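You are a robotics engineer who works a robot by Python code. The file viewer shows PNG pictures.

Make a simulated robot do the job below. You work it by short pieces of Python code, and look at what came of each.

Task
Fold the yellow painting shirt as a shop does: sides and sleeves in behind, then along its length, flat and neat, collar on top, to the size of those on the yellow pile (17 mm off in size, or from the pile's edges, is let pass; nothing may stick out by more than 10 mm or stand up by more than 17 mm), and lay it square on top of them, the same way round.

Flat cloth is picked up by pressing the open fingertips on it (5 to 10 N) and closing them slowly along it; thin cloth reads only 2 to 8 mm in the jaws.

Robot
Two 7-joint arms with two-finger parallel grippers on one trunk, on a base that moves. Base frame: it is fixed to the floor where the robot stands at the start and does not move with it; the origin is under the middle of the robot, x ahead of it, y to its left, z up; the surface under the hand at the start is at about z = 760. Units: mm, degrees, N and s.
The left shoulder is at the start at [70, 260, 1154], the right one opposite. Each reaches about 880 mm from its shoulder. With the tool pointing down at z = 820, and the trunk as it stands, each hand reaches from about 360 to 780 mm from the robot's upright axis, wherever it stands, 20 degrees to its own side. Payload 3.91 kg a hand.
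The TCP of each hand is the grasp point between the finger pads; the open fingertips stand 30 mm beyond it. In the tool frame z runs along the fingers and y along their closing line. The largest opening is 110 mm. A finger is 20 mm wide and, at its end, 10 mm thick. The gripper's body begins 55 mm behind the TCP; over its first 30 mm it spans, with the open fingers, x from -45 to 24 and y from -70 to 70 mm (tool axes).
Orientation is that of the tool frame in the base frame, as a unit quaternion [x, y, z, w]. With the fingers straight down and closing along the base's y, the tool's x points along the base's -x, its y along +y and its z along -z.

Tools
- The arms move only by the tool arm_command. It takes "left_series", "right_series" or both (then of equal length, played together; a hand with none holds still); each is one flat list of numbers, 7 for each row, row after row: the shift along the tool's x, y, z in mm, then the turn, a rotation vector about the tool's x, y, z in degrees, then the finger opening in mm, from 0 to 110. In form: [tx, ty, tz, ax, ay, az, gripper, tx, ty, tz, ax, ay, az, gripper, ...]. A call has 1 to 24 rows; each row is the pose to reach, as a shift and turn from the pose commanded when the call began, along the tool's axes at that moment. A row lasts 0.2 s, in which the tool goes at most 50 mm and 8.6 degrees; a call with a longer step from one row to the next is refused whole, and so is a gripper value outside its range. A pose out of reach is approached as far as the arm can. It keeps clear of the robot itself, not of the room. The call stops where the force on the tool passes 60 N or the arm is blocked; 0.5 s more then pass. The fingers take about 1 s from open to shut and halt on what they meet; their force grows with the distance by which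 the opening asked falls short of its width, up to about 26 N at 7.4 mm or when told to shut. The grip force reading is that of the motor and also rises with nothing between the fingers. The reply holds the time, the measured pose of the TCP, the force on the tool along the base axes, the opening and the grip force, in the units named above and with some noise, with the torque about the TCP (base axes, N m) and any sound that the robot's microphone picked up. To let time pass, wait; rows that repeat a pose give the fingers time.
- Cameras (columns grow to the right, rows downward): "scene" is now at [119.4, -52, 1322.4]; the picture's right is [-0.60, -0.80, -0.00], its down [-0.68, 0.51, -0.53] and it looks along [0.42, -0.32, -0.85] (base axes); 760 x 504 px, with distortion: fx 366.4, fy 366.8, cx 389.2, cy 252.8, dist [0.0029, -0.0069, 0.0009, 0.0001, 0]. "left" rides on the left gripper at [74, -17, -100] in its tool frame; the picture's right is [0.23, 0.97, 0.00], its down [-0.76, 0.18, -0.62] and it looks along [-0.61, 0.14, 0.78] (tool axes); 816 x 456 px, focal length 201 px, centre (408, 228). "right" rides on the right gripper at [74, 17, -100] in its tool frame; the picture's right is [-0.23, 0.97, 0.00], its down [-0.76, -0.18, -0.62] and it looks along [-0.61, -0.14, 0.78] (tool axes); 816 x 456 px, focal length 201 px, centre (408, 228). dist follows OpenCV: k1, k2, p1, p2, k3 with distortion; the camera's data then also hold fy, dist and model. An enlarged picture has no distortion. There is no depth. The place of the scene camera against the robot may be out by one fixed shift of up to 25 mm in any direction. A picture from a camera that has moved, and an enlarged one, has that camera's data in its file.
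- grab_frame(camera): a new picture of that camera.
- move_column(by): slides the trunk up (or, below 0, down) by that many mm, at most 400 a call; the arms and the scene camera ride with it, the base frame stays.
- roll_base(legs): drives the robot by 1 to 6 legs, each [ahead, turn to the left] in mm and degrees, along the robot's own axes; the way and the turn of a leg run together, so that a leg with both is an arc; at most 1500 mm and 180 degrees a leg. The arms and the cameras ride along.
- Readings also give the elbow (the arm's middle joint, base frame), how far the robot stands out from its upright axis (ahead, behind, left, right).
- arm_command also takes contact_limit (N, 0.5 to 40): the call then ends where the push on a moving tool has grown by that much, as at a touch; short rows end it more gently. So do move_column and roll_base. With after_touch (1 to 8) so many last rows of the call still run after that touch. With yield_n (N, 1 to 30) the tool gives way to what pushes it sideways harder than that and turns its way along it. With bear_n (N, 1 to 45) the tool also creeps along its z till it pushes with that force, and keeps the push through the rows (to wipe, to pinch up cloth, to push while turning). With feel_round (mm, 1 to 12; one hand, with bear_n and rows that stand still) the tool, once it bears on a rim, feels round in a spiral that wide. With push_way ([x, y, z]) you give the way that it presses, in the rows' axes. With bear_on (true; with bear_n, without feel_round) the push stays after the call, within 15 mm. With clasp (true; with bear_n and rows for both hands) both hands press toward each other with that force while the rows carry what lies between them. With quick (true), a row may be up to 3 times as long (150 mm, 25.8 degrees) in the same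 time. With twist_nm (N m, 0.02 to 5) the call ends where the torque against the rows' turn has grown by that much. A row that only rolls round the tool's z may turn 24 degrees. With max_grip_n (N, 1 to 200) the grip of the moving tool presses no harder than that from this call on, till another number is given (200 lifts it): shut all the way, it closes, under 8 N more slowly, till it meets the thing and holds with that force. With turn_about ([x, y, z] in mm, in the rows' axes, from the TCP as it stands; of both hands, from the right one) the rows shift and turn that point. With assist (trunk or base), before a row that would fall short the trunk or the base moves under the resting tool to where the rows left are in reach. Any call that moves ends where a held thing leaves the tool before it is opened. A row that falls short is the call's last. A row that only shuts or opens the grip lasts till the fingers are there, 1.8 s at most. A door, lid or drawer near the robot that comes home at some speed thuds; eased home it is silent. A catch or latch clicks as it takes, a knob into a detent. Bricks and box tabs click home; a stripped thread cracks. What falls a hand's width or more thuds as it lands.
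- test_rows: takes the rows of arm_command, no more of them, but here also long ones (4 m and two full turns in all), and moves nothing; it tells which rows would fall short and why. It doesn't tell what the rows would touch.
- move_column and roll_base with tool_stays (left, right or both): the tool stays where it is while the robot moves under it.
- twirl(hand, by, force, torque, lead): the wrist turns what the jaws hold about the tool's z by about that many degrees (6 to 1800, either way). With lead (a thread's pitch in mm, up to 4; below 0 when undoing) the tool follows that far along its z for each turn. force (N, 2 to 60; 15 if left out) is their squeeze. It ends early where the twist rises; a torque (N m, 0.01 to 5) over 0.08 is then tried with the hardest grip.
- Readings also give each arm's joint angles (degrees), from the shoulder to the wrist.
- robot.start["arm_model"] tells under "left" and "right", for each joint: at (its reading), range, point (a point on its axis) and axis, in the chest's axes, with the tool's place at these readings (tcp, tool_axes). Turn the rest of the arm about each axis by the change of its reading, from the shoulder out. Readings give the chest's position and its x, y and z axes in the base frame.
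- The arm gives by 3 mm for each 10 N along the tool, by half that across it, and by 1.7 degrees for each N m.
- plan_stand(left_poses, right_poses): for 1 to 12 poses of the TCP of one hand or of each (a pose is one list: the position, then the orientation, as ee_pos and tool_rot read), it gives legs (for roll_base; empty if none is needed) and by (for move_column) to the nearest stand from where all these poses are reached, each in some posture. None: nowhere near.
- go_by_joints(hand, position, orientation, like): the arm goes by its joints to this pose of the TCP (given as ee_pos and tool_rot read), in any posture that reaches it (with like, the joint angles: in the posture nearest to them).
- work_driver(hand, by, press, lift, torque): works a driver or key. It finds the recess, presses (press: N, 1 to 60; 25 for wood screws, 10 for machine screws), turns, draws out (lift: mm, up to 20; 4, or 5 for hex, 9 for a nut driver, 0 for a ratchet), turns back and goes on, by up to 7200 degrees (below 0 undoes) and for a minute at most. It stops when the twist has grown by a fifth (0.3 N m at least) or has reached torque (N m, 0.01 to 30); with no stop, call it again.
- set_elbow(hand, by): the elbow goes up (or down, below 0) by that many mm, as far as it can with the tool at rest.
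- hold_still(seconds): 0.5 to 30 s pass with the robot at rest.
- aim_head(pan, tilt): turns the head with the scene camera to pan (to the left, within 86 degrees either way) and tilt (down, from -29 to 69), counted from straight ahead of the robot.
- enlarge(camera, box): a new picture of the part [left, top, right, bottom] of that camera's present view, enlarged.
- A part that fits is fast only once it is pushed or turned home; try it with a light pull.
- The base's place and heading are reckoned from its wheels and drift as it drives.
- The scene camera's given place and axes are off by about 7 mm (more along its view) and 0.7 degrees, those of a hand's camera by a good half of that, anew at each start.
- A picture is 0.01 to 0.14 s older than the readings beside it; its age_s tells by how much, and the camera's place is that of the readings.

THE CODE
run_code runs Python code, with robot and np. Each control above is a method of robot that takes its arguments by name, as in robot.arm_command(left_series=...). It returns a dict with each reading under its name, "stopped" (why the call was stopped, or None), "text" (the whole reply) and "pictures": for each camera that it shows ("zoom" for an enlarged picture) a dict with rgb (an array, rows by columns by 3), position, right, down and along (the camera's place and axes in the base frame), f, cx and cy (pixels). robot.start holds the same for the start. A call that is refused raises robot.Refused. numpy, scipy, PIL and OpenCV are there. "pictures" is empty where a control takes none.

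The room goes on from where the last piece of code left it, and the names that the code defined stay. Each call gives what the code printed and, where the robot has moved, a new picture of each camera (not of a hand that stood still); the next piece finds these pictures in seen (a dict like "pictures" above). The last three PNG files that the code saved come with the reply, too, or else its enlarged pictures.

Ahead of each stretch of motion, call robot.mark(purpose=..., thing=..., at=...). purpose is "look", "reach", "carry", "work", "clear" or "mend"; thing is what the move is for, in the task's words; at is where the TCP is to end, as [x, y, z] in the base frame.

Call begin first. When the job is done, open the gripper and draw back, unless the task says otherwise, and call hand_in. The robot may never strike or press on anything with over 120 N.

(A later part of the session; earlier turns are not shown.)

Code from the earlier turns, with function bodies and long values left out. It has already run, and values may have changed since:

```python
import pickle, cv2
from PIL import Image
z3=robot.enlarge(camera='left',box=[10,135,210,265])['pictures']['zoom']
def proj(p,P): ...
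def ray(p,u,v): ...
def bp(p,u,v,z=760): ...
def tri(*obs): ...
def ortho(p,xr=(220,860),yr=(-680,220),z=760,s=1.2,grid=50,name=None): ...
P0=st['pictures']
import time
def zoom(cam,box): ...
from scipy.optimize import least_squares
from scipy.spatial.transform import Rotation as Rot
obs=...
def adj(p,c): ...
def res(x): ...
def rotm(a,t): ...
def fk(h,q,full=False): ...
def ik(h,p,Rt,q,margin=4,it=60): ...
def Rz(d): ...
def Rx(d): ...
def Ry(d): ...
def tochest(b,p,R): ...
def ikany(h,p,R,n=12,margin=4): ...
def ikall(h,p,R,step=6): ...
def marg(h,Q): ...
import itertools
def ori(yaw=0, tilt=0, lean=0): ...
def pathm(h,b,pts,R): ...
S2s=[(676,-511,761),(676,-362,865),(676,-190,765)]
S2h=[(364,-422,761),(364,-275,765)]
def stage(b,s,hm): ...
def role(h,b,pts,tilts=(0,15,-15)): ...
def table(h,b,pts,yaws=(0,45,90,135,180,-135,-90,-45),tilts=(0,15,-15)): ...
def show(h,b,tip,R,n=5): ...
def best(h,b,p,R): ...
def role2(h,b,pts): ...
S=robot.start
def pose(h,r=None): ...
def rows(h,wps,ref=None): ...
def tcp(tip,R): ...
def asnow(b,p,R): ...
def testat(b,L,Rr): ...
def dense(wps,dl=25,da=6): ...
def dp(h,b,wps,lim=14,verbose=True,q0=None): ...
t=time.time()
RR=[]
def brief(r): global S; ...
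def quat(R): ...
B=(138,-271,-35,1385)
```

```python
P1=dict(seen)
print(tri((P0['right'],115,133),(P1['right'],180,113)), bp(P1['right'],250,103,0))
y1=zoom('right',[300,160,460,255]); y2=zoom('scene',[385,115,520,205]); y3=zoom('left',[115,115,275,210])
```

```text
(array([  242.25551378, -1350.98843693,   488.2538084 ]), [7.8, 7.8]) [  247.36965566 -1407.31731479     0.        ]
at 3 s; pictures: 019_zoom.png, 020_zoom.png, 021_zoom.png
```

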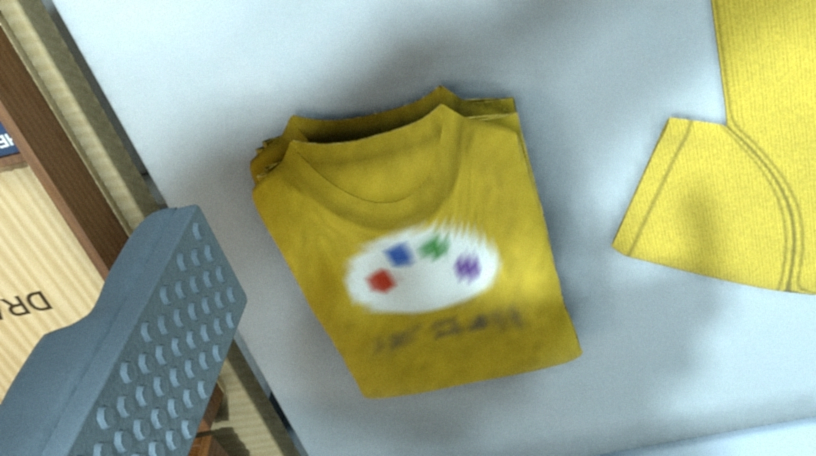

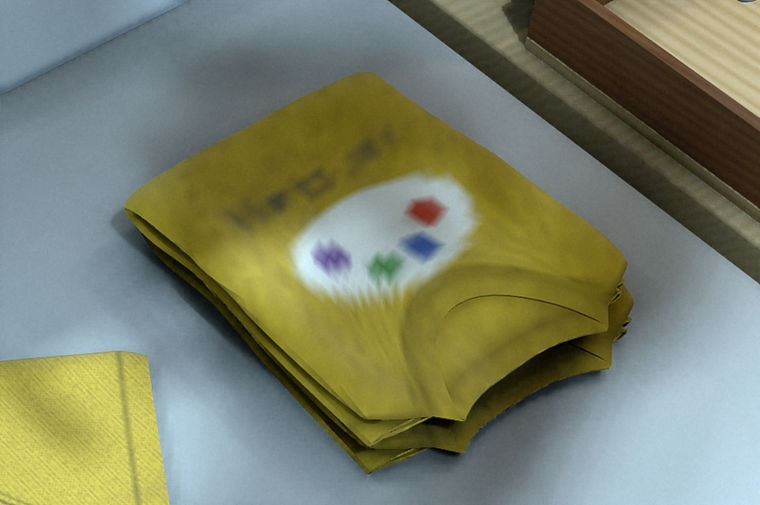

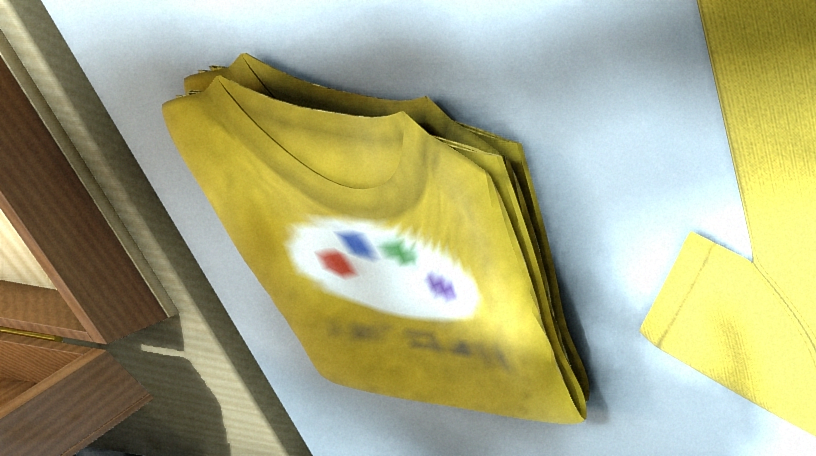

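```python
def add(n,*o): obs.setdefault(n,[]).extend(o)
add('p_colL',('r',y1,442,104),('s',y2,465,420),('l',y3,404,111))
add('p_colLb',('r',y1,442,85),('s',y2,461,452),('l',y3,426,96))
add('p_colR',('r',y1,292,141),('s',y2,608,331),('l',y3,220,75),('l',z3,146,85))
add('p_colRb',('r',y1,294,115),('s',y2,611,367),('l',y3,245,53),('l',z3,183,57))
add('p_farL',('r',y1,581,352),('s',y2,125,208),('l',y3,586,419))
add('p_shR',('r',y1,253,192),('s',y2,627,263),('l',y3,163,105),('l',z3,92,112))
add('p_farR',('r',y1,366,396),('s',y2,370,72),('l',y3,326,379))
add('p_hemL',('r',y1,518,113),('s',y2,368,447),('l',y3,502,155))
add('p_hemLb',('r',y1,514,98),('s',y2,368,473),('l',y3,523,144))
add('p_red',('r',y1,380,280),('s',y2,425,211),('l',y3,336,264))
add('p_purple',('r',y1,467,268),('s',y2,332,258),('l',y3,441,286))
add('slvRhi',('r',y1,613,244),('l',y3,640,329))
add('slvRlo',('r',y1,671,117),('l',y3,693,232))
add('pitR',('r',y1,726,124),('l',y3,752,260))
names=list(obs)
X0=np.array([tri(*[(p,u,v) for c,p,u,v in obs[n]])[0] for n in names])
s=least_squares(res,np.r_[np.zeros(18),760,X0.ravel()],loss='soft_l1')
C=s.x[:18].reshape(3,6); print(np.round(C,2),s.x[18],s.cost)
W0={n:P for n,P in zip(names,s.x[19:].reshape(-1,3))}
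for n in W0: print(n,np.round(W0[n],1))
ortho(adj(y1,C[2]),xr=(500,830),yr=(-820,-520),z=788,s=2.5,name='a.png')
robot.mark(purpose='reach',thing='yellow painting shirt, right sleeve and hem corner',at=[676,-511,930])
R=ori(0,15); p,Rn=asnow(B,tcp((676,-511,900),R),R); print(p)
brief(robot.go_by_joints(hand='left',position=list(map(float,p)),orientation=quat(Rn),like=[28,-1,-31,81,-2,-99,66]))
p,Rn=asnow(B,tcp((364,-422,890),R),R); print(p)
brief(robot.go_by_joints(hand='right',position=list(map(float,p)),orientation=quat(Rn),like=[3,10,-63,121,-1,-100,30]))
```

```text
[[ 0.4   9.55 -9.52  0.11 -0.41  0.5 ]
 [-1.24 -1.56 -0.79 -0.27 -0.03 -0.11]
 [ 1.22  1.14  0.71  0.36  0.22 -0.1 ]] 761.9241216811197 40.760084879869424
hemL [ 346.7 -107.1  761.2]
hemR [ 349.7 -437.8  761.8]
pitR [ 609.9 -438.2  761.8]
slvRlo [ 597.1 -473.4  762.1]
slvRhi [ 685.1 -528.6  761.9]
pitL [ 606.7 -102.2  761.6]
slvLlo [591.1 -66.7 762.9]
slvLhi [680.6 -10.3 762.2]
p_colL [ 542.7 -610.9  787.3]
p_colLb [ 539.1 -611.6  766.9]
p_farL [ 755.6 -567.8  789.3]
p_shL [ 572.1 -569.6  790.5]
p_hemL [ 560.7 -566.9  781.1]
p_hemLb [ 560.5 -570.2  759.4]
p_red [ 658.4 -690.5  792.5]
p_blue [ 639.7 -670.4  793.4]
p_green [ 638.7 -644.6  794.1]
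p_purple [ 661.1 -628.8  791.9]
p_colR [ 545.  -710.7  786.8]
p_colRb [ 536.6 -710.8  766.5]
p_shR [ 569.3 -747.8  791.6]
p_farR [ 757.5 -736.9  793.4]
[572.31322661 107.93222411 928.67777479]
t 9.0 stop: None base [-0.2, -1.7, 0.1] chest z 1384.8
  left tip [578.2 112.3 899.8] z-ax [ 0.21  0.15 -0.97] y-ax [-0.58  0.82 -0.  ] F [0.0, -0.3, -0.1] open 110.0 grip 0.0 q [28, -1, -33, 81, 4, -99, 62]
  right tip [ 373.2 -511.5 1211. ] z-ax [ 0.  0. -1.] y-ax [0. 1. 0.] F [0.0, 0.2, 0.3] open 110.0 grip 0.1 q [-15, 119, 12, 119, -71, 22, 130]
[265.57504734   1.54591032 918.77777479]
t 13.1 stop: None base [-0.2, -1.7, 0.1] chest z 1385.2
  left tip [578.6 112.5 899.7] z-ax [ 0.21  0.15 -0.97] y-ax [-0.58  0.82 -0.  ] F [-0.1, -0.2, 0.0] open 110.0 grip 0.0 q [28, -1, -33, 81, 4, -99, 62]
  right tip [271.9   6.5 889.8] z-ax [ 0.21  0.15 -0.97] y-ax [-0.58  0.82  0.  ] F [-0.3, 0.1, 0.0] open 110.0 grip 0.0 q [2, 10, -62, 121, -1, -100, 30]
at 13 s; pictures: scene, right, left, a.png
```

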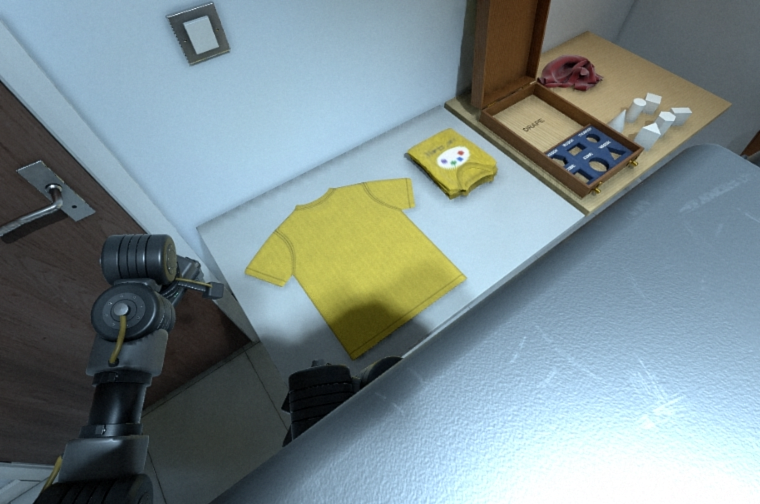

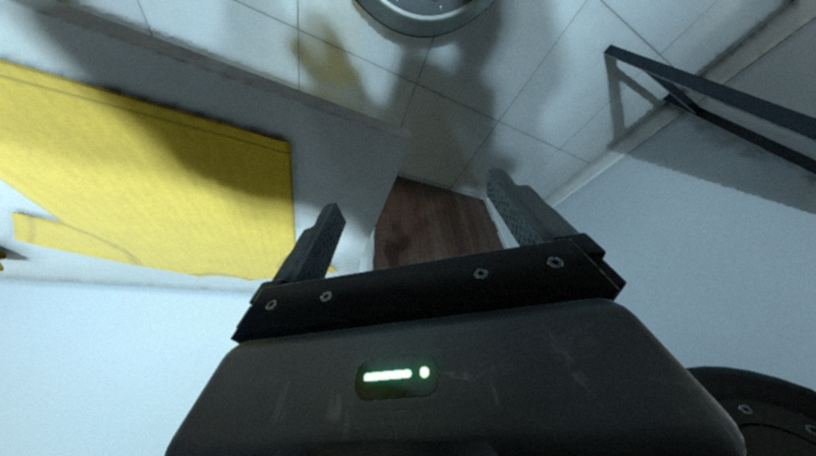

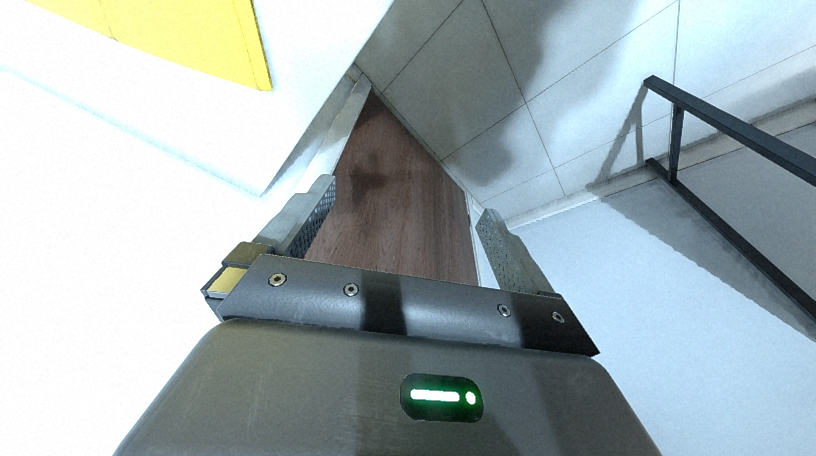

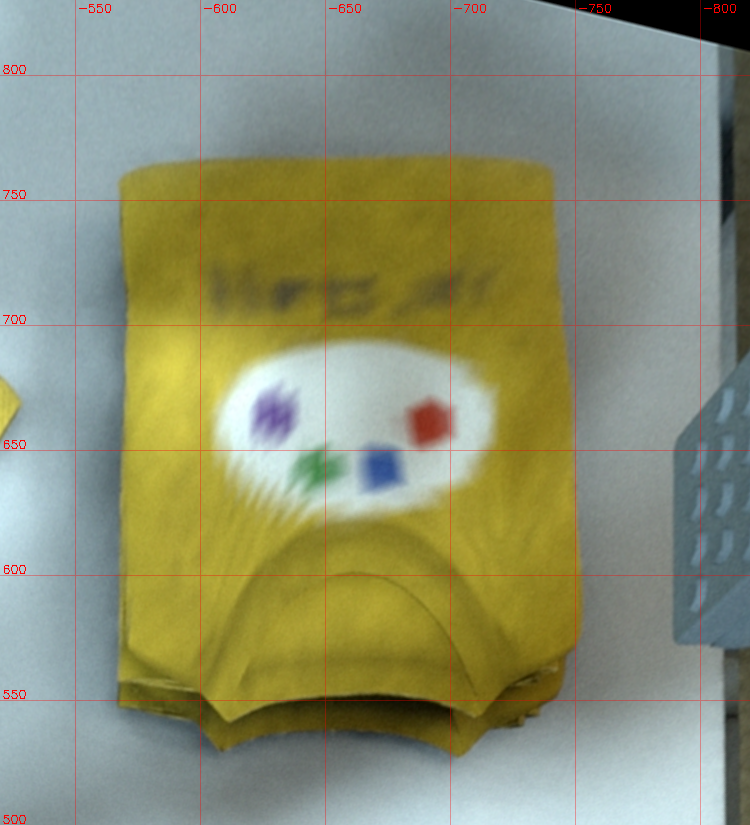

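```python
P2=dict(seen); y4=zoom('scene',[215,150,495,370])
L=[((676,-511,800),ori(0,3)),(S2s[0],ori()),(S2s[1],ori(0,12)),((676,-235,770),ori(0,5)),((676,-190,765),ori(0,5)),((676,-190,860),ori(0,15))]
Rr=[((364,-422,800),ori(0,3)),(S2h[0],ori()),((364,-365,800),ori(0,4)),((364,-320,770),ori(0,4)),((364,-280,765),ori(0,6)),((364,-280,830),ori(0,10))]
print(testat(B,L,Rr))
ortho(adj(y4,C[0]),xr=(280,860),yr=(-600,60),z=762,s=1.5,name='a.png');
```

```text
every row is in reach
at 13 s; pictures: scene, a.png
```

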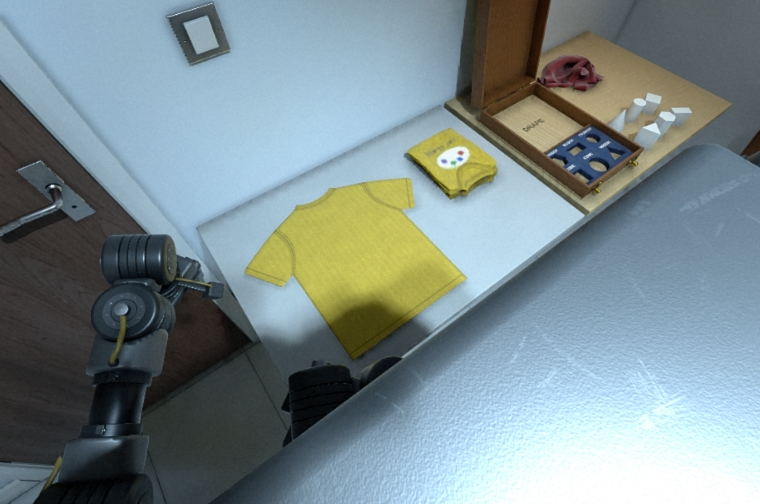

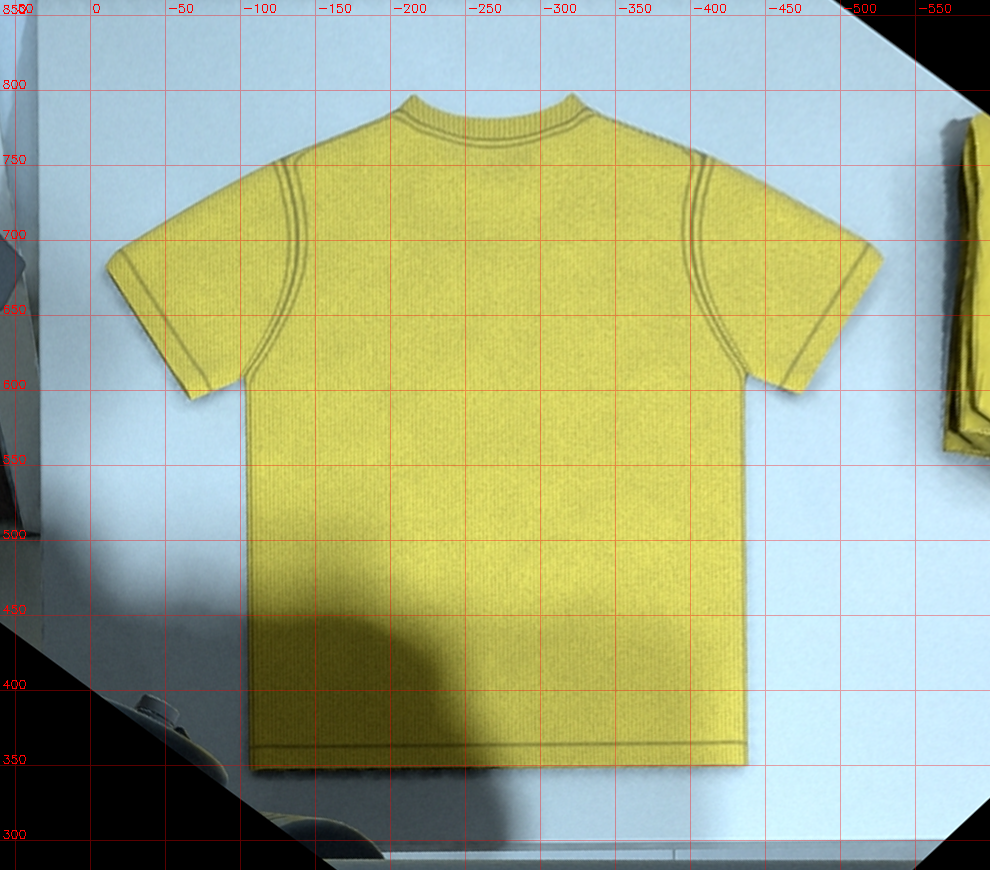

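```python
robot.mark(purpose='reach',thing='yellow painting shirt, right sleeve and hem corner',at=[676,-511,930])
brief(robot.roll_base(legs=[[0,-62.9],[302.7,0],[0,27.8]]))
brief(robot.aim_head(pan=20,tilt=66))
```

```text
t 19.5 stop: None base [141.9, -267.5, -35.2] chest z 1385.2
  left tip [ 677.8 -508.4  899.2] z-ax [ 0.26  0.   -0.97] y-ax [0. 1. 0.] F [-0.5, -0.1, 0.0] open 110.0 grip 0.1 q [28, -1, -33, 81, 4, -99, 62]
  right tip [ 366.3 -418.   889.5] z-ax [ 0.26  0.   -0.97] y-ax [0. 1. 0.] F [-0.2, 0.1, 0.3] open 110.0 grip 0.0 q [2, 10, -62, 121, -1, -100, 30]
t 21.2 stop: None base [141.9, -267.5, -35.2] chest z 1385.2
  left tip [ 678.  -507.7  899.2] z-ax [ 0.26  0.   -0.97] y-ax [0. 1. 0.] F [-0.4, -0.2, 0.2] open 110.0 grip 0.1 q [28, -1, -33, 81, 4, -99, 62]
  right tip [ 366.3 -417.5  889.5] z-ax [ 0.26  0.   -0.97] y-ax [0. 1. 0.] F [-0.3, 0.3, 0.4] open 110.0 grip 0.1 q [2, 10, -62, 121, -1, -100, 30]
at 21 s; pictures: scene, right, left
```

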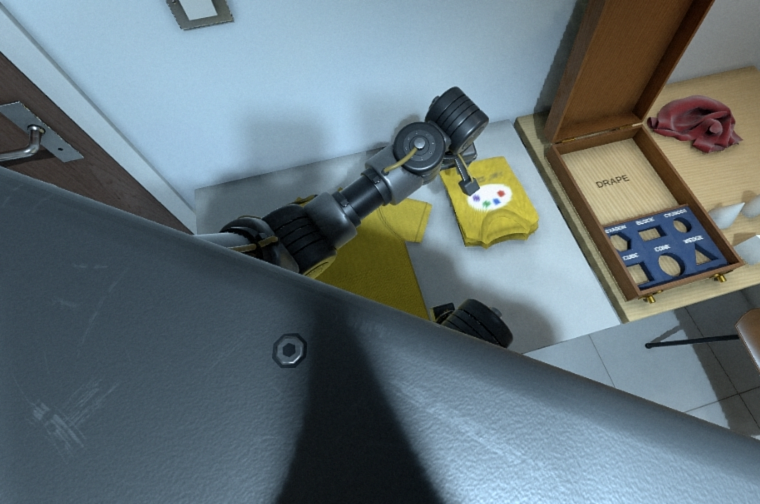

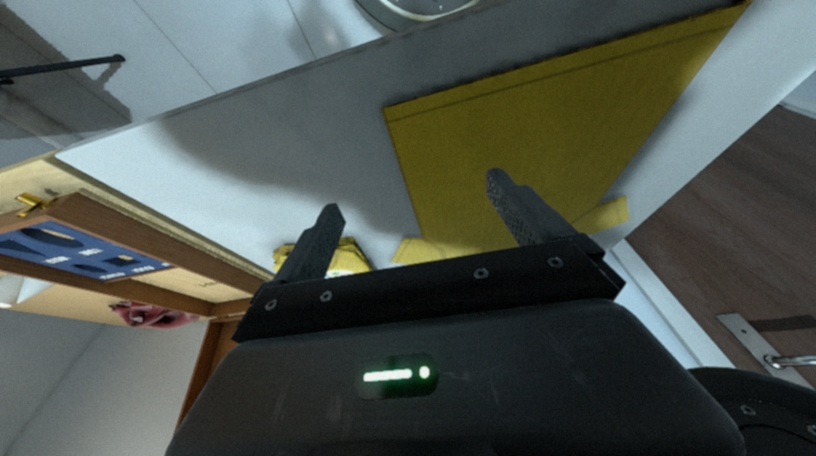

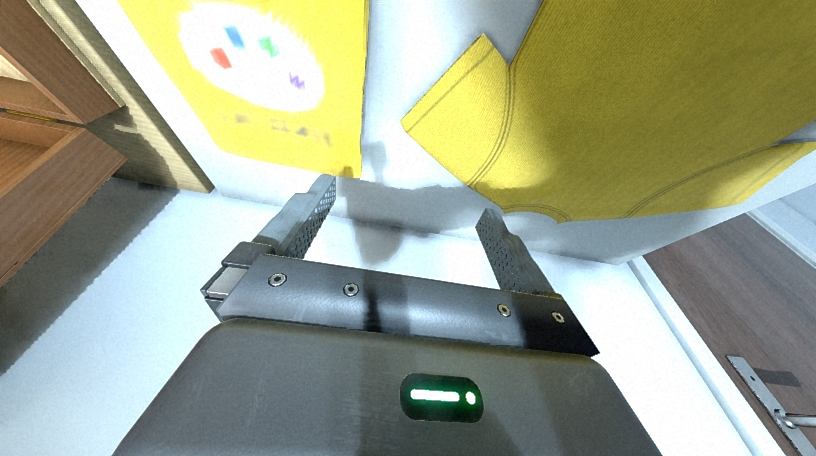

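```python
def camR(p): return np.stack([p['right'],p['down'],p['along']],1)
CC={}
for k,i in(('scene',0),('left',1),('right',2)):
    M=camR(P0[k]); CC[k]=np.r_[M.T@C[i][:3],M.T@C[i][3:]]
def fix(p,k):
    M=camR(p); return adj(p,np.r_[M@CC[k][:3],M@CC[k][3:]])
def zoomf(cam,box): return fix(zoom(cam,box),cam)
P3=dict(seen)
ortho(fix(P3['left'],'left'),xr=(540,860),yr=(-780,-180),z=762,s=1.8,name='a.png')
ortho(fix(P3['right'],'right'),xr=(270,700),yr=(-600,0),z=762,s=1.8,name='b.png')
for n,uv in dict(slvRhi=(401,122),slvRlo=(484,33),pitR=(511,66)).items(): print(n,bp(fix(P3['left'],'left'),*uv,z=762).round(1),W0[n].round(1))
for n,uv in dict(hemR=(384,108),hemL=(751,1)).items(): print(n,bp(fix(P3['right'],'right'),*uv,z=762).round(1),W0[n].round(1))
```

```text
slvRhi [ 690.4 -524.8  762. ] [ 685.1 -528.6  761.9]
slvRlo [ 598.6 -468.8  762. ] [ 597.1 -473.4  762.1]
pitR [ 613.7 -432.7  762. ] [ 609.9 -438.2  761.8]
hemR [ 352.6 -430.1  762. ] [ 349.7 -437.8  761.8]
hemL [ 350.1 -103.   762. ] [ 346.7 -107.1  761.2]
at 21 s; pictures: a.png, b.png
```

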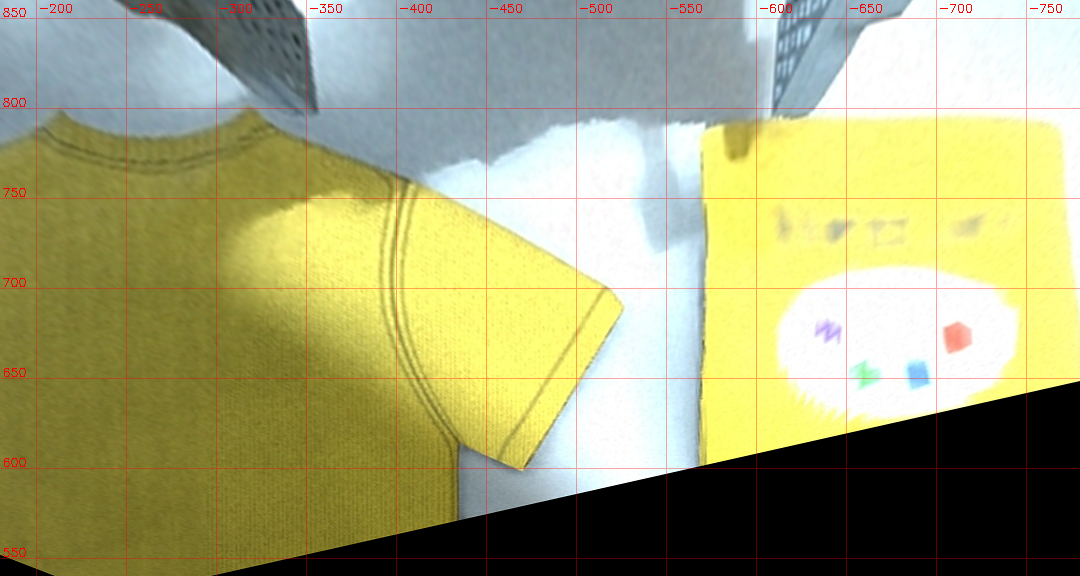

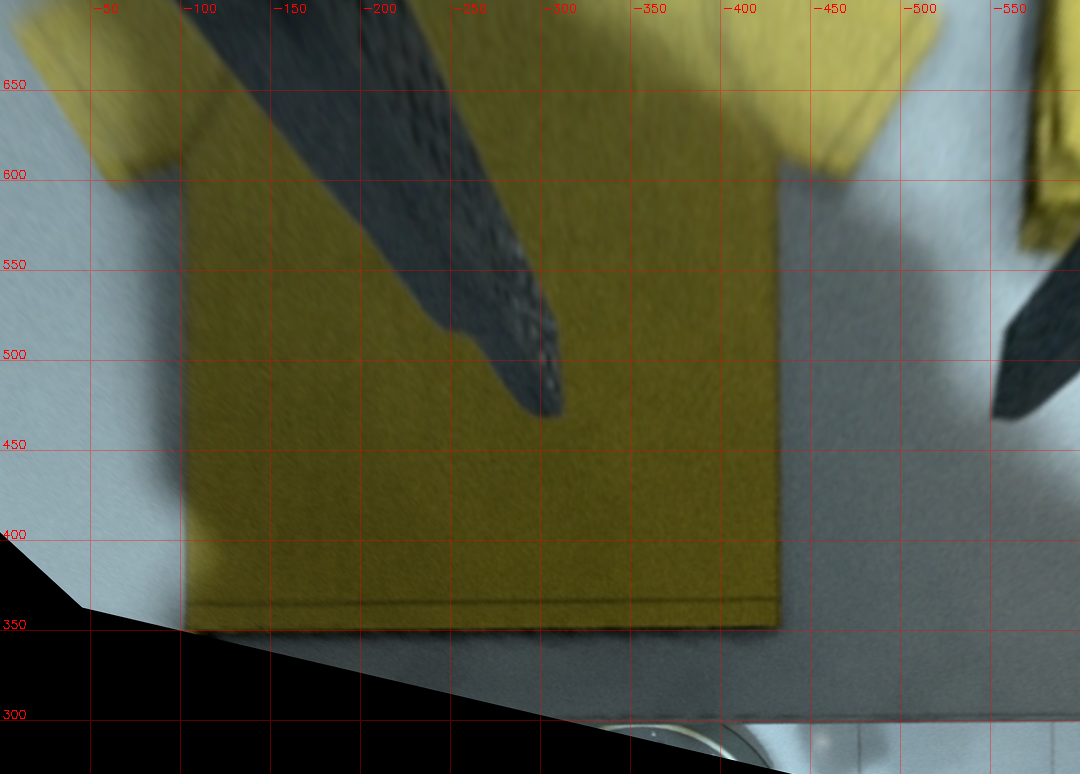

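```python
def tipof(h,r=None):
    p,R=pose(h,r); return p+30*R[:,2]
def slerp(R0,R1,t): return R0@Rot.from_rotvec(Rot.from_matrix(R0.T@R1).as_rotvec()*t).as_matrix()
def ease(n): 
    t=np.arange(1,n+1)/n; return 0.5*t+0.5*(3*t*t-2*t**3)
def line(h,tip,R,g,n,start=None):
    t0,R0,g0=start or (tipof(h),pose(h)[1],S[h+'_opening'])
    return [(np.array(t0,float)+(np.array(tip,float)-t0)*s,slerp(R0,R,s),float(np.clip(g0+(g-g0)*s,0,110))) for s in ease(n)]
def series(L=None,Rr=None):
    kw={}
    if L: kw['left_series']=rows('left',[(tcp(t,R),R,g) for t,R,g in L])
    if Rr: kw['right_series']=rows('right',[(tcp(t,R),R,g) for t,R,g in Rr])
    return kw
def go(L=None,Rr=None,test=True,**k):
    kw=series(L,Rr)
    if test:
        tx=robot.test_rows(**kw)['text']
        if 'every row is in reach' not in tx: print('NOT RUN:',tx); return None
    r=robot.arm_command(**kw,**k); brief(r)
    extra=[l for l in r['text'].split('\n') if not any(l.startswith(a) for a in('left_','right_','t:','trunk','robot x','stands','chest','head'))]
    if extra: print(extra)
    return r
robot.mark(purpose='reach',thing='yellow painting shirt, right sleeve and hem corner',at=[681,-500,805])
go(line('left',(681,-500,776),ori(),30,7),line('right',(365,-411,776),ori(),30,7));
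```

```text
t 23.0 stop: None base [141.9, -267.5, -35.2] chest z 1385.2
  left tip [ 680.9 -500.7  776.7] z-ax [-0. -0. -1.] y-ax [ 0.  1. -0.] F [-0.1, 0.1, 0.3] open 29.6 grip 0.1 q [31, -8, -13, 48, 0, -80, 51]
  right tip [ 364.4 -410.7  776.1] z-ax [-0.    0.01 -1.  ] y-ax [0.   1.   0.01] F [-0.2, 0.4, 0.0] open 30.0 grip 0.1 q [-1, 1, -53, 95, -1, -94, 19]
["left joints allow a turn about the tool's z of: [360.0, -60.0]", "right joints allow a turn about the tool's z of: [210.0, -170.0]"]
at 23 s; pictures: scene, right, left
```

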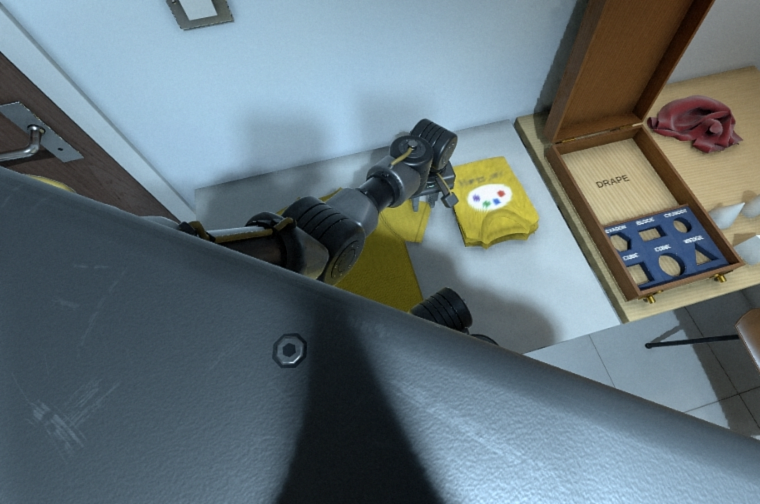

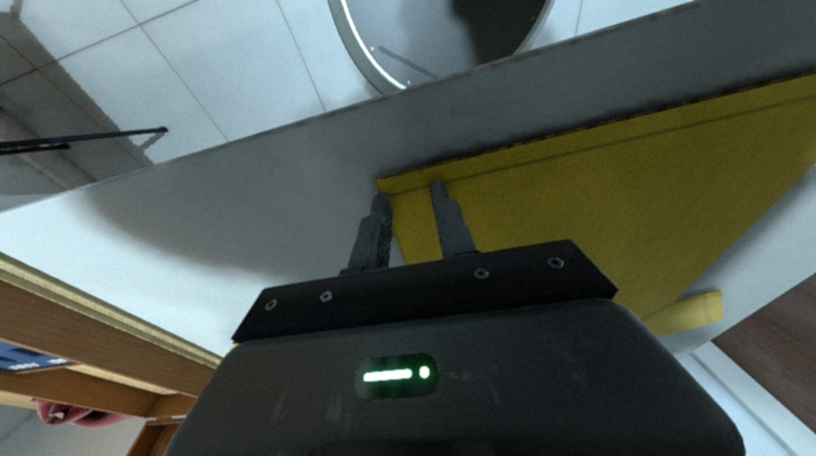

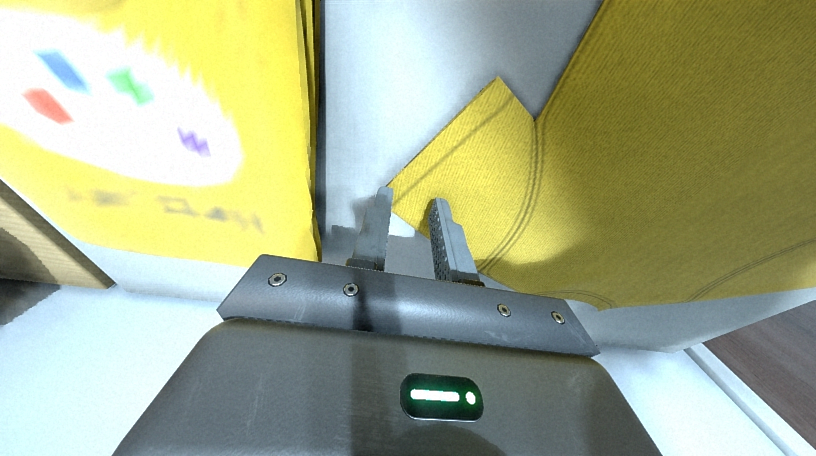

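```python
def bright(im,g=None):
    im=im.astype(float); g=g or min(3,200/np.percentile(im,97)); return np.clip(im*g,0,255).astype(np.uint8)
def local(h,half=70,z=762,s=4,c=None,box=(290,100,530,280)):
    p=zoomf(h,list(box)); t=tipof(h); c=t if c is None else c
    xr=(c[0]-half,c[0]+half); yr=(c[1]-half,c[1]+half)
    im=bright(ortho(p,xr=xr,yr=yr,z=z,s=s,grid=20))
    R=pose(h)[1]; g=S[h+'_opening']
    for sg in(1,-1):
        q=[t+R[:,0]*a+R[:,1]*sg*(g/2+b_) for a,b_ in((-10,0),(10,0),(10,10),(-10,10))]
        cv2.polylines(im,[np.array([[(yr[1]-k[1])*s,(xr[1]-k[0])*s] for k in q],np.int32)],True,(0,0,255),1)
    return im
Image.fromarray(np.hstack([local('left')[:560,:560],local('right')[:560,:560]])).save('a.png')
```

```text
at 23 s; pictures: a.png
```

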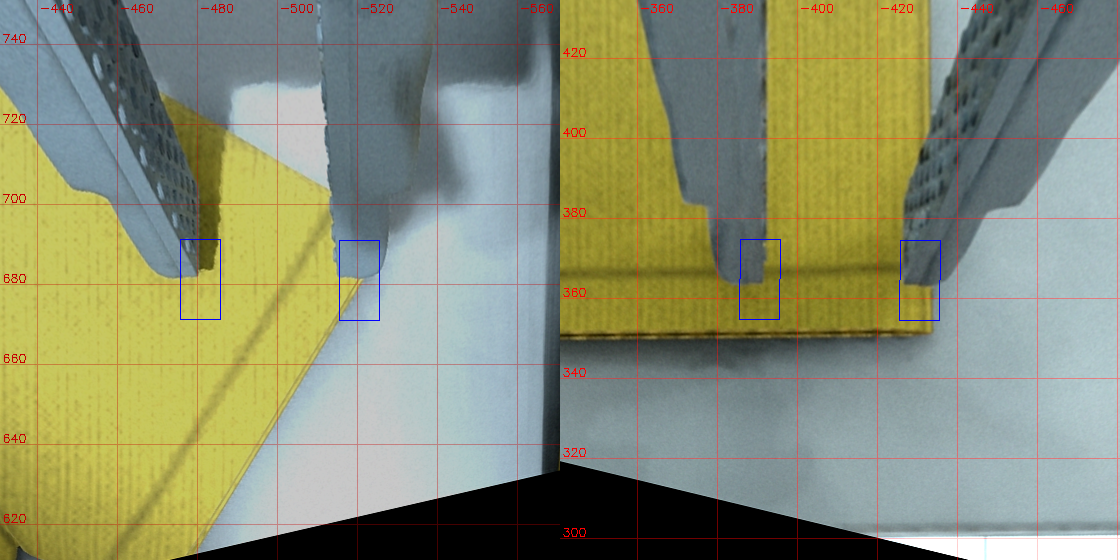

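```python
robot.mark(purpose='reach',thing='yellow painting shirt, right sleeve and hem corner',at=[684,-500,792])
go(line('left',(684,-500.5,764.5),ori(),30,2),line('right',(364,-412.5,764.5),ori(),30,2))
def pinchrows(h,u,g0=30,wait=5,gs=None,frac=1.0):
    t=tipof(h);R=pose(h)[1];u=np.array(u,float)
    gs=gs or [g for g in np.arange(g0-4,5,-4)]+[0,0,0]
    return [(t,R,g0)]*wait+[(t+u*frac*(g0-max(g,3))/2,R,float(g)) for g in gs]
robot.mark(purpose='work',thing='pinch the right sleeve and hem corner',at=[684,-487,790])
go(pinchrows('left',(0,1,0)),pinchrows('right',(0,1,0)),test=False,bear_n=7)
def close(name='a.png',box=(330,140,490,250)):
    ims=[bright(zoom(h,list(box))['rgb'])[:,80:-80] for h in('left','right')]
    Image.fromarray(np.hstack(ims)).save(name)
close()
```

```text
t 24.0 stop: None base [141.9, -267.5, -35.2] chest z 1385.2
  left tip [ 683.7 -500.   764. ] z-ax [ 0.  0. -1.] y-ax [0. 1. 0.] F [-0.1, 0.1, 0.6] open 29.6 grip 0.0 q [32, -8, -13, 43, 0, -77, 51]
  right tip [ 364.  -413.   764.3] z-ax [-0. -0. -1.] y-ax [-0.01  1.   -0.  ] F [0.0, 0.2, 0.4] open 30.2 grip 0.0 q [-1, 1, -54, 93, -1, -92, 19]
["left joints allow a turn about the tool's z of: [290.0, -60.0]", "right joints allow a turn about the tool's z of: [180.0, -260.0]"]
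t 27.0 stop: None base [141.9, -267.5, -35.3] chest z 1385.2
  left tip [ 683.7 -488.7  762.6] z-ax [ 0.01 -0.   -1.  ] y-ax [-0.  1. -0.] F [-0.2, -1.8, 6.4] open 0.0 grip 20.9 q [30, -7, -13, 47, -1, -78, 50]
  right tip [ 364.9 -400.3  762.5] z-ax [ 0. -0. -1.] y-ax [-0.  1. -0.] F [-0.3, -1.9, 7.7] open 5.6 grip 3.5 q [0, 0, -56, 92, 0, -91, 20]
["left joints allow a turn about the tool's z of: [360.0, -60.0]", "right joints allow a turn about the tool's z of: [150.0, -270.0]"]
at 28 s; pictures: scene, right, left, a.png
```

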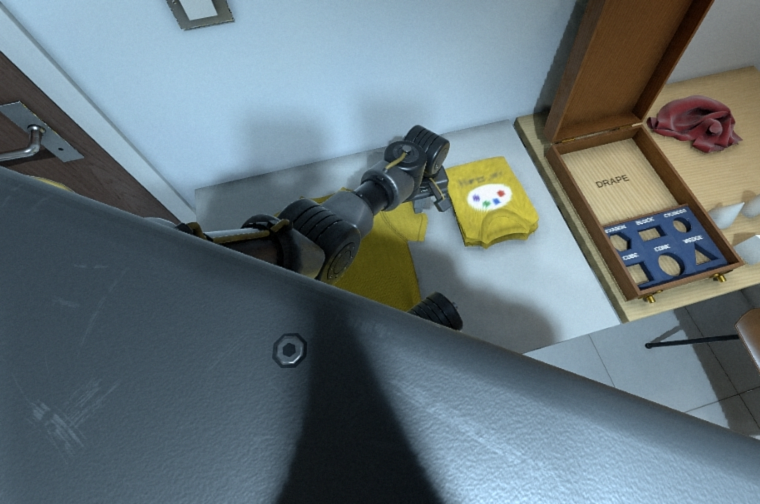

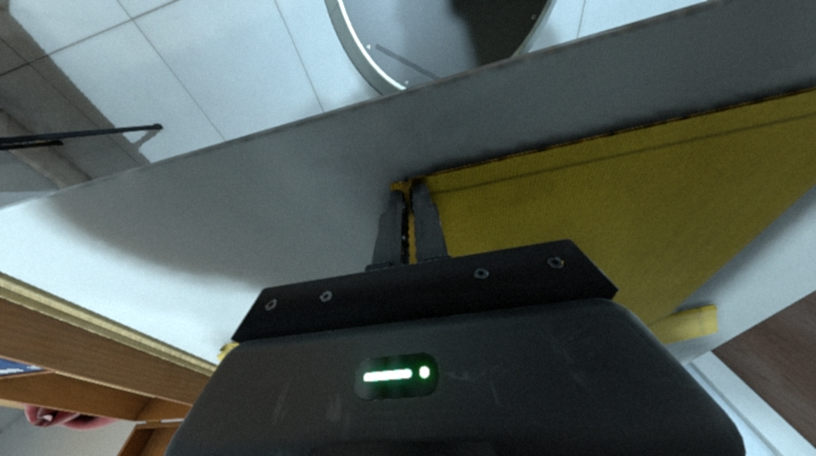

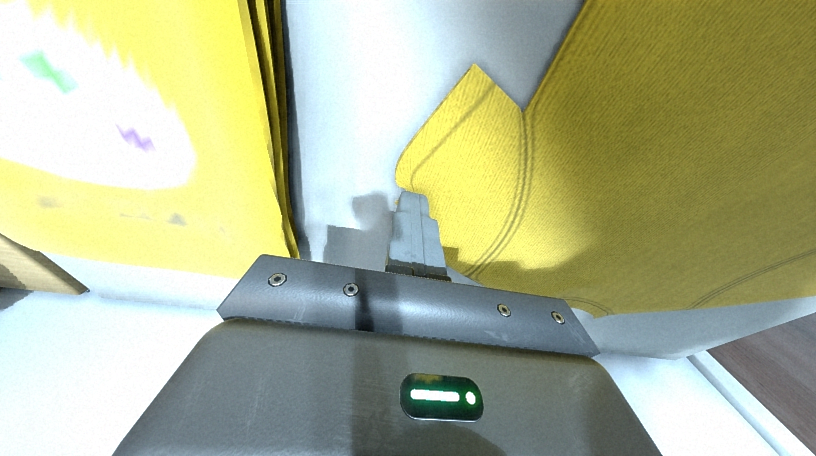

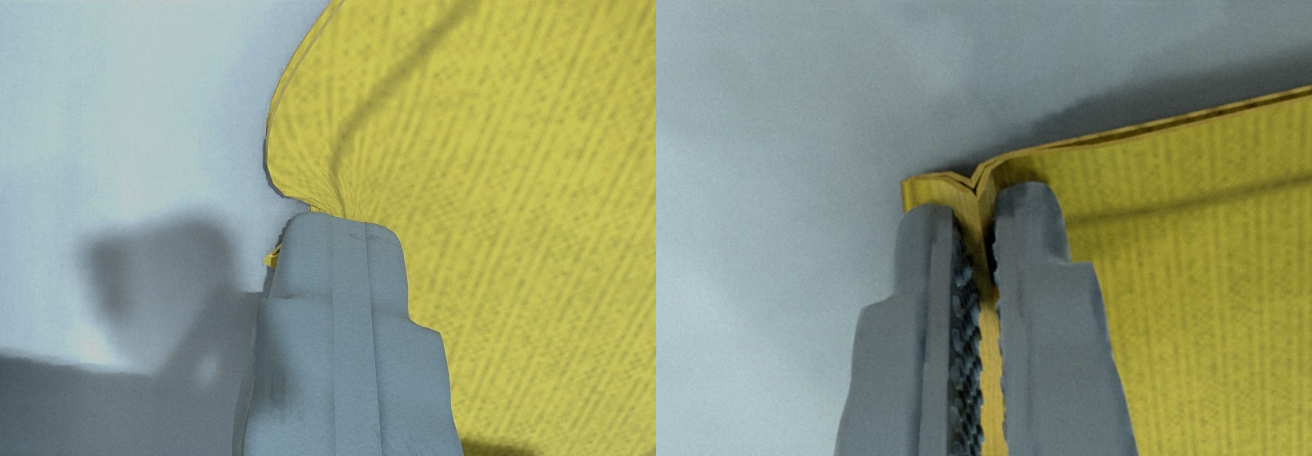

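```python
r=robot.grab_frame(camera='right'); print(r['text'])
print(S['text'])
```

```text
taken
t: 27.0
left_ee_pos: [683.5, -488.6, 792.6]
left_tool_rot: [-0.001, 1.0, -0.001, 0.003]
left_contact_force: [-0.2, -1.8, 6.4]
left_mean force: [-0.21, -2.02, 7.32]
left_moment: [-0.04, -0.01, 0.0]
left_opening: 0.0
left_grip_force: 20.9
left_joint angles: [30.2, -7.2, -12.6, 47.0, -0.6, -77.7, 50.4]
left_elbow: [492.0, -262.0, 1077.0]
right_ee_pos: [364.8, -400.2, 792.5]
right_tool_rot: [-0.002, 1.0, -0.001, 0.002]
right_contact_force: [-0.3, -1.9, 7.7]
right_mean force: [-0.08, -1.71, 6.78]
right_moment: [-0.06, 0.03, 0.01]
right_opening: 5.6
right_grip_force: 3.5
right_joint angles: [-0.1, 0.4, -55.9, 91.6, -0.1, -91.1, 20.5]
right_elbow: [74.0, -509.0, 1007.0]
left joints allow a turn about the tool's z of: [360.0, -60.0]
right joints allow a turn about the tool's z of: [150.0, -270.0]
trunk travel left (down, up): [-895.0, 45.0]
robot x, y, heading: [141.9, -267.5, -35.3]
stands out: [620.0, 280.0, 320.0, 330.0]
chest position: [139.5, -265.6, 1385.2]
chest axes: [[0.8166, -0.5772, 0.0006], [0.5772, 0.8166, 0.0005], [-0.0008, 0.0, 1.0]]
head pan, tilt: [19.9, 65.9]
at 28 s; pictures: none, as the robot has not moved
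```

```python
brief(robot.hold_still(seconds=0.5)); close()
```

```text
t 28.1 stop: None base [141.9, -267.5, -35.2] chest z 1385.3
  left tip [ 683.7 -488.7  762.7] z-ax [ 0.01 -0.   -1.  ] y-ax [-0.  1. -0.] F [-0.2, -1.8, 6.3] open 0.0 grip 20.4 q [30, -7, -13, 47, -1, -78, 50]
  right tip [ 364.9 -400.3  762.5] z-ax [ 0. -0. -1.] y-ax [-0.  1. -0.] F [0.0, -1.8, 7.6] open 5.6 grip 3.4 q [0, 0, -56, 92, 0, -91, 20]
at 28 s; pictures: scene, a.png
```

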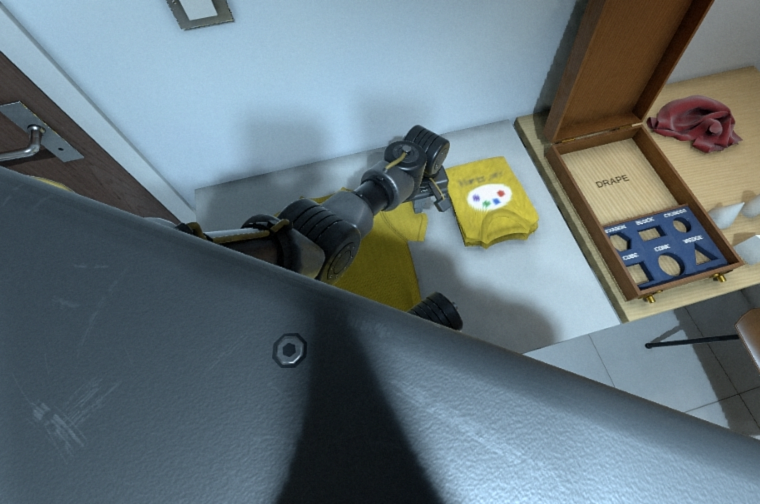

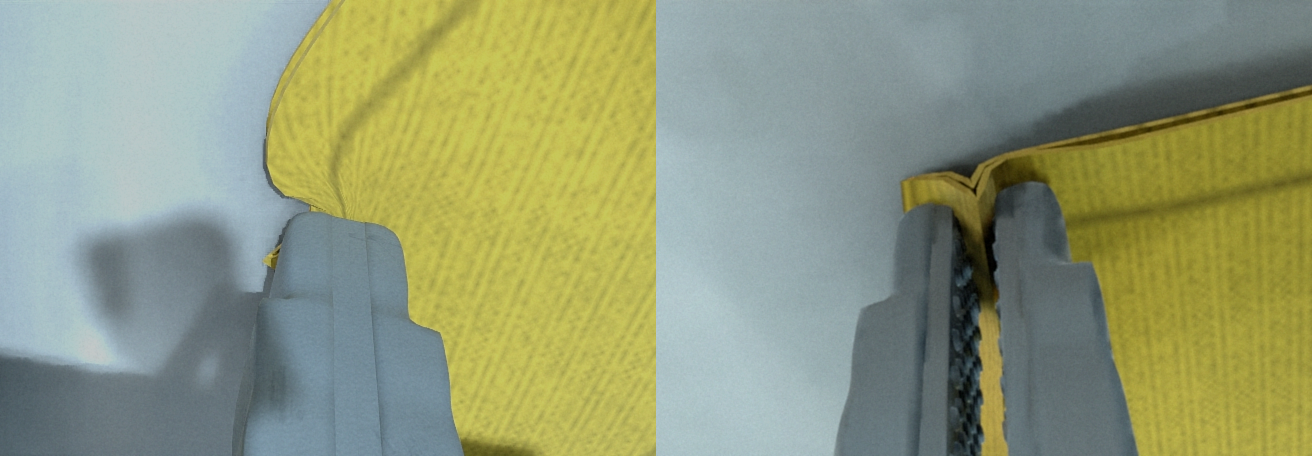

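```python
r=brief(robot.arm_command(right_series=[0,0,0,0,0,0,0]*2)); print(r['text'][:200]); close()
```

```text
t 28.6 stop: None base [141.9, -267.5, -35.2] chest z 1385.3
  left tip [ 683.7 -488.7  762.7] z-ax [ 0.01 -0.   -1.  ] y-ax [-0.  1. -0.] F [-0.1, -1.8, 6.4] open 0.0 grip 20.7 q [30, -7, -13, 47, -1, -78, 50]
  right tip [ 364.9 -400.3  762.5] z-ax [ 0. -0. -1.] y-ax [-0.  1. -0.] F [-0.1, -1.8, 7.4] open 5.6 grip 3.2 q [0, 0, -56, 92, 0, -91, 20]
t: 28.6
left_ee_pos: [683.5, -488.6, 792.7]
left_tool_rot: [-0.001, 1.0, -0.001, 0.003]
left_contact_force: [-0.1, -1.8, 6.4]
left_mean force: [-0.05, -1.82, 6.25]
left_moment: [-0.04, 0.0, 0.01]
left
at 29 s; pictures: scene, a.png
```

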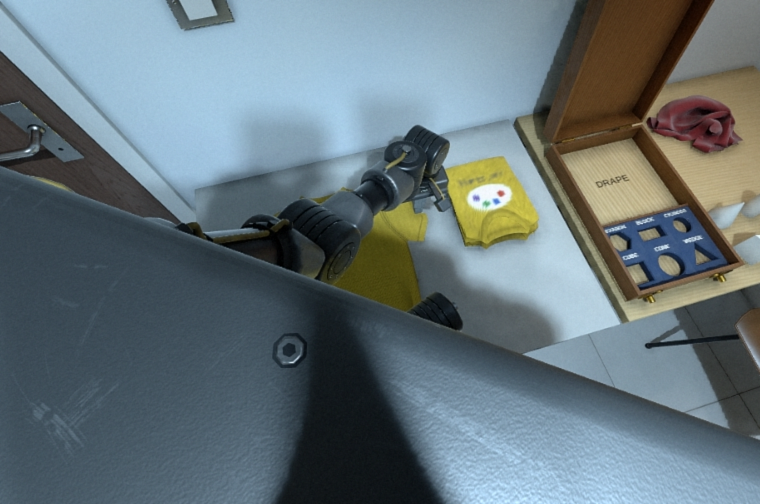

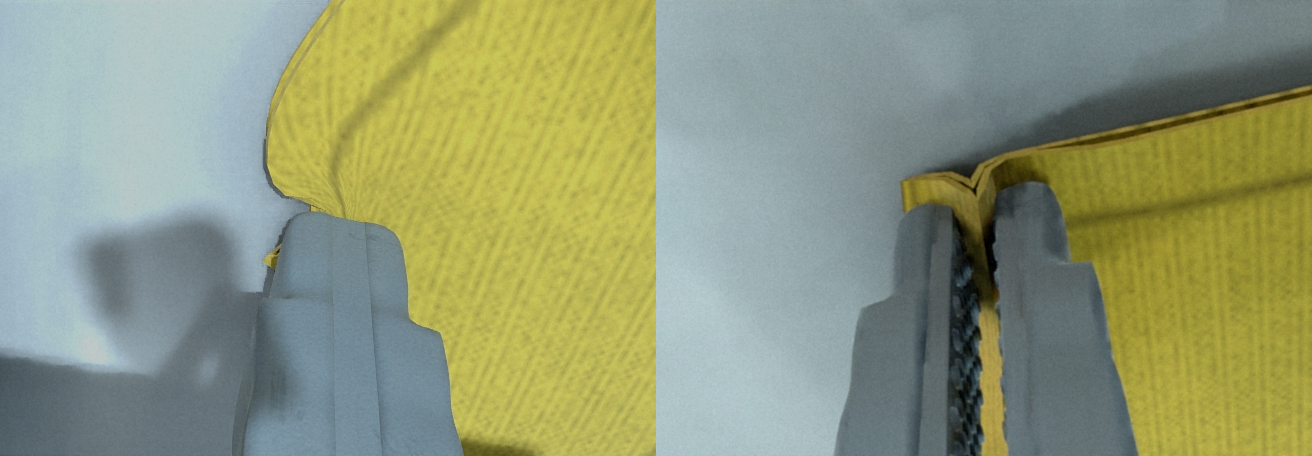

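```python
def arcpt(p0,p1,hgt,th):
    p0=np.array(p0,float);p1=np.array(p1,float);a=np.radians(th);s=(1-np.cos(a))/2
    return p0+(p1-p0)*s+[0,0,hgt*np.sin(a)]
A_s=((684,-488.7,762.5),(682,-234,772),102); A_h=((364.5,-400.3,762.5),(364,-328,770),28)
def arcrows(A,ths,tilt=0): return [(arcpt(*A,th),ori(0,tilt*np.sin(np.radians(th))),0) for th in ths]
robot.mark(purpose='work',thing='fold the right side and sleeve in',at=[682,-234,802])
ths=[4,11,20,30,40,48]
go(arcrows(A_s,ths,8),arcrows(A_h,ths,3)); close()
```

```text
t 30.2 stop: None base [141.9, -267.5, -35.2] chest z 1385.2
  left tip [ 683.4 -444.8  836.7] z-ax [ 0.1   0.   -0.99] y-ax [-0.  1.  0.] F [-0.3, -0.6, -0.5] open 0.0 grip 20.4 q [21, -1, -17, 78, 1, -95, 51]
  right tip [ 363.6 -387.5  782.2] z-ax [ 0.03 -0.   -1.  ] y-ax [ 0.  1. -0.] F [0.1, 0.0, 0.2] open 5.6 grip 3.1 q [0, 1, -60, 96, 1, -93, 23]
["left joints allow a turn about the tool's z of: [300.0, -190.0]", "right joints allow a turn about the tool's z of: [210.0, -180.0]"]
at 30 s; pictures: scene, right, left, a.png
```

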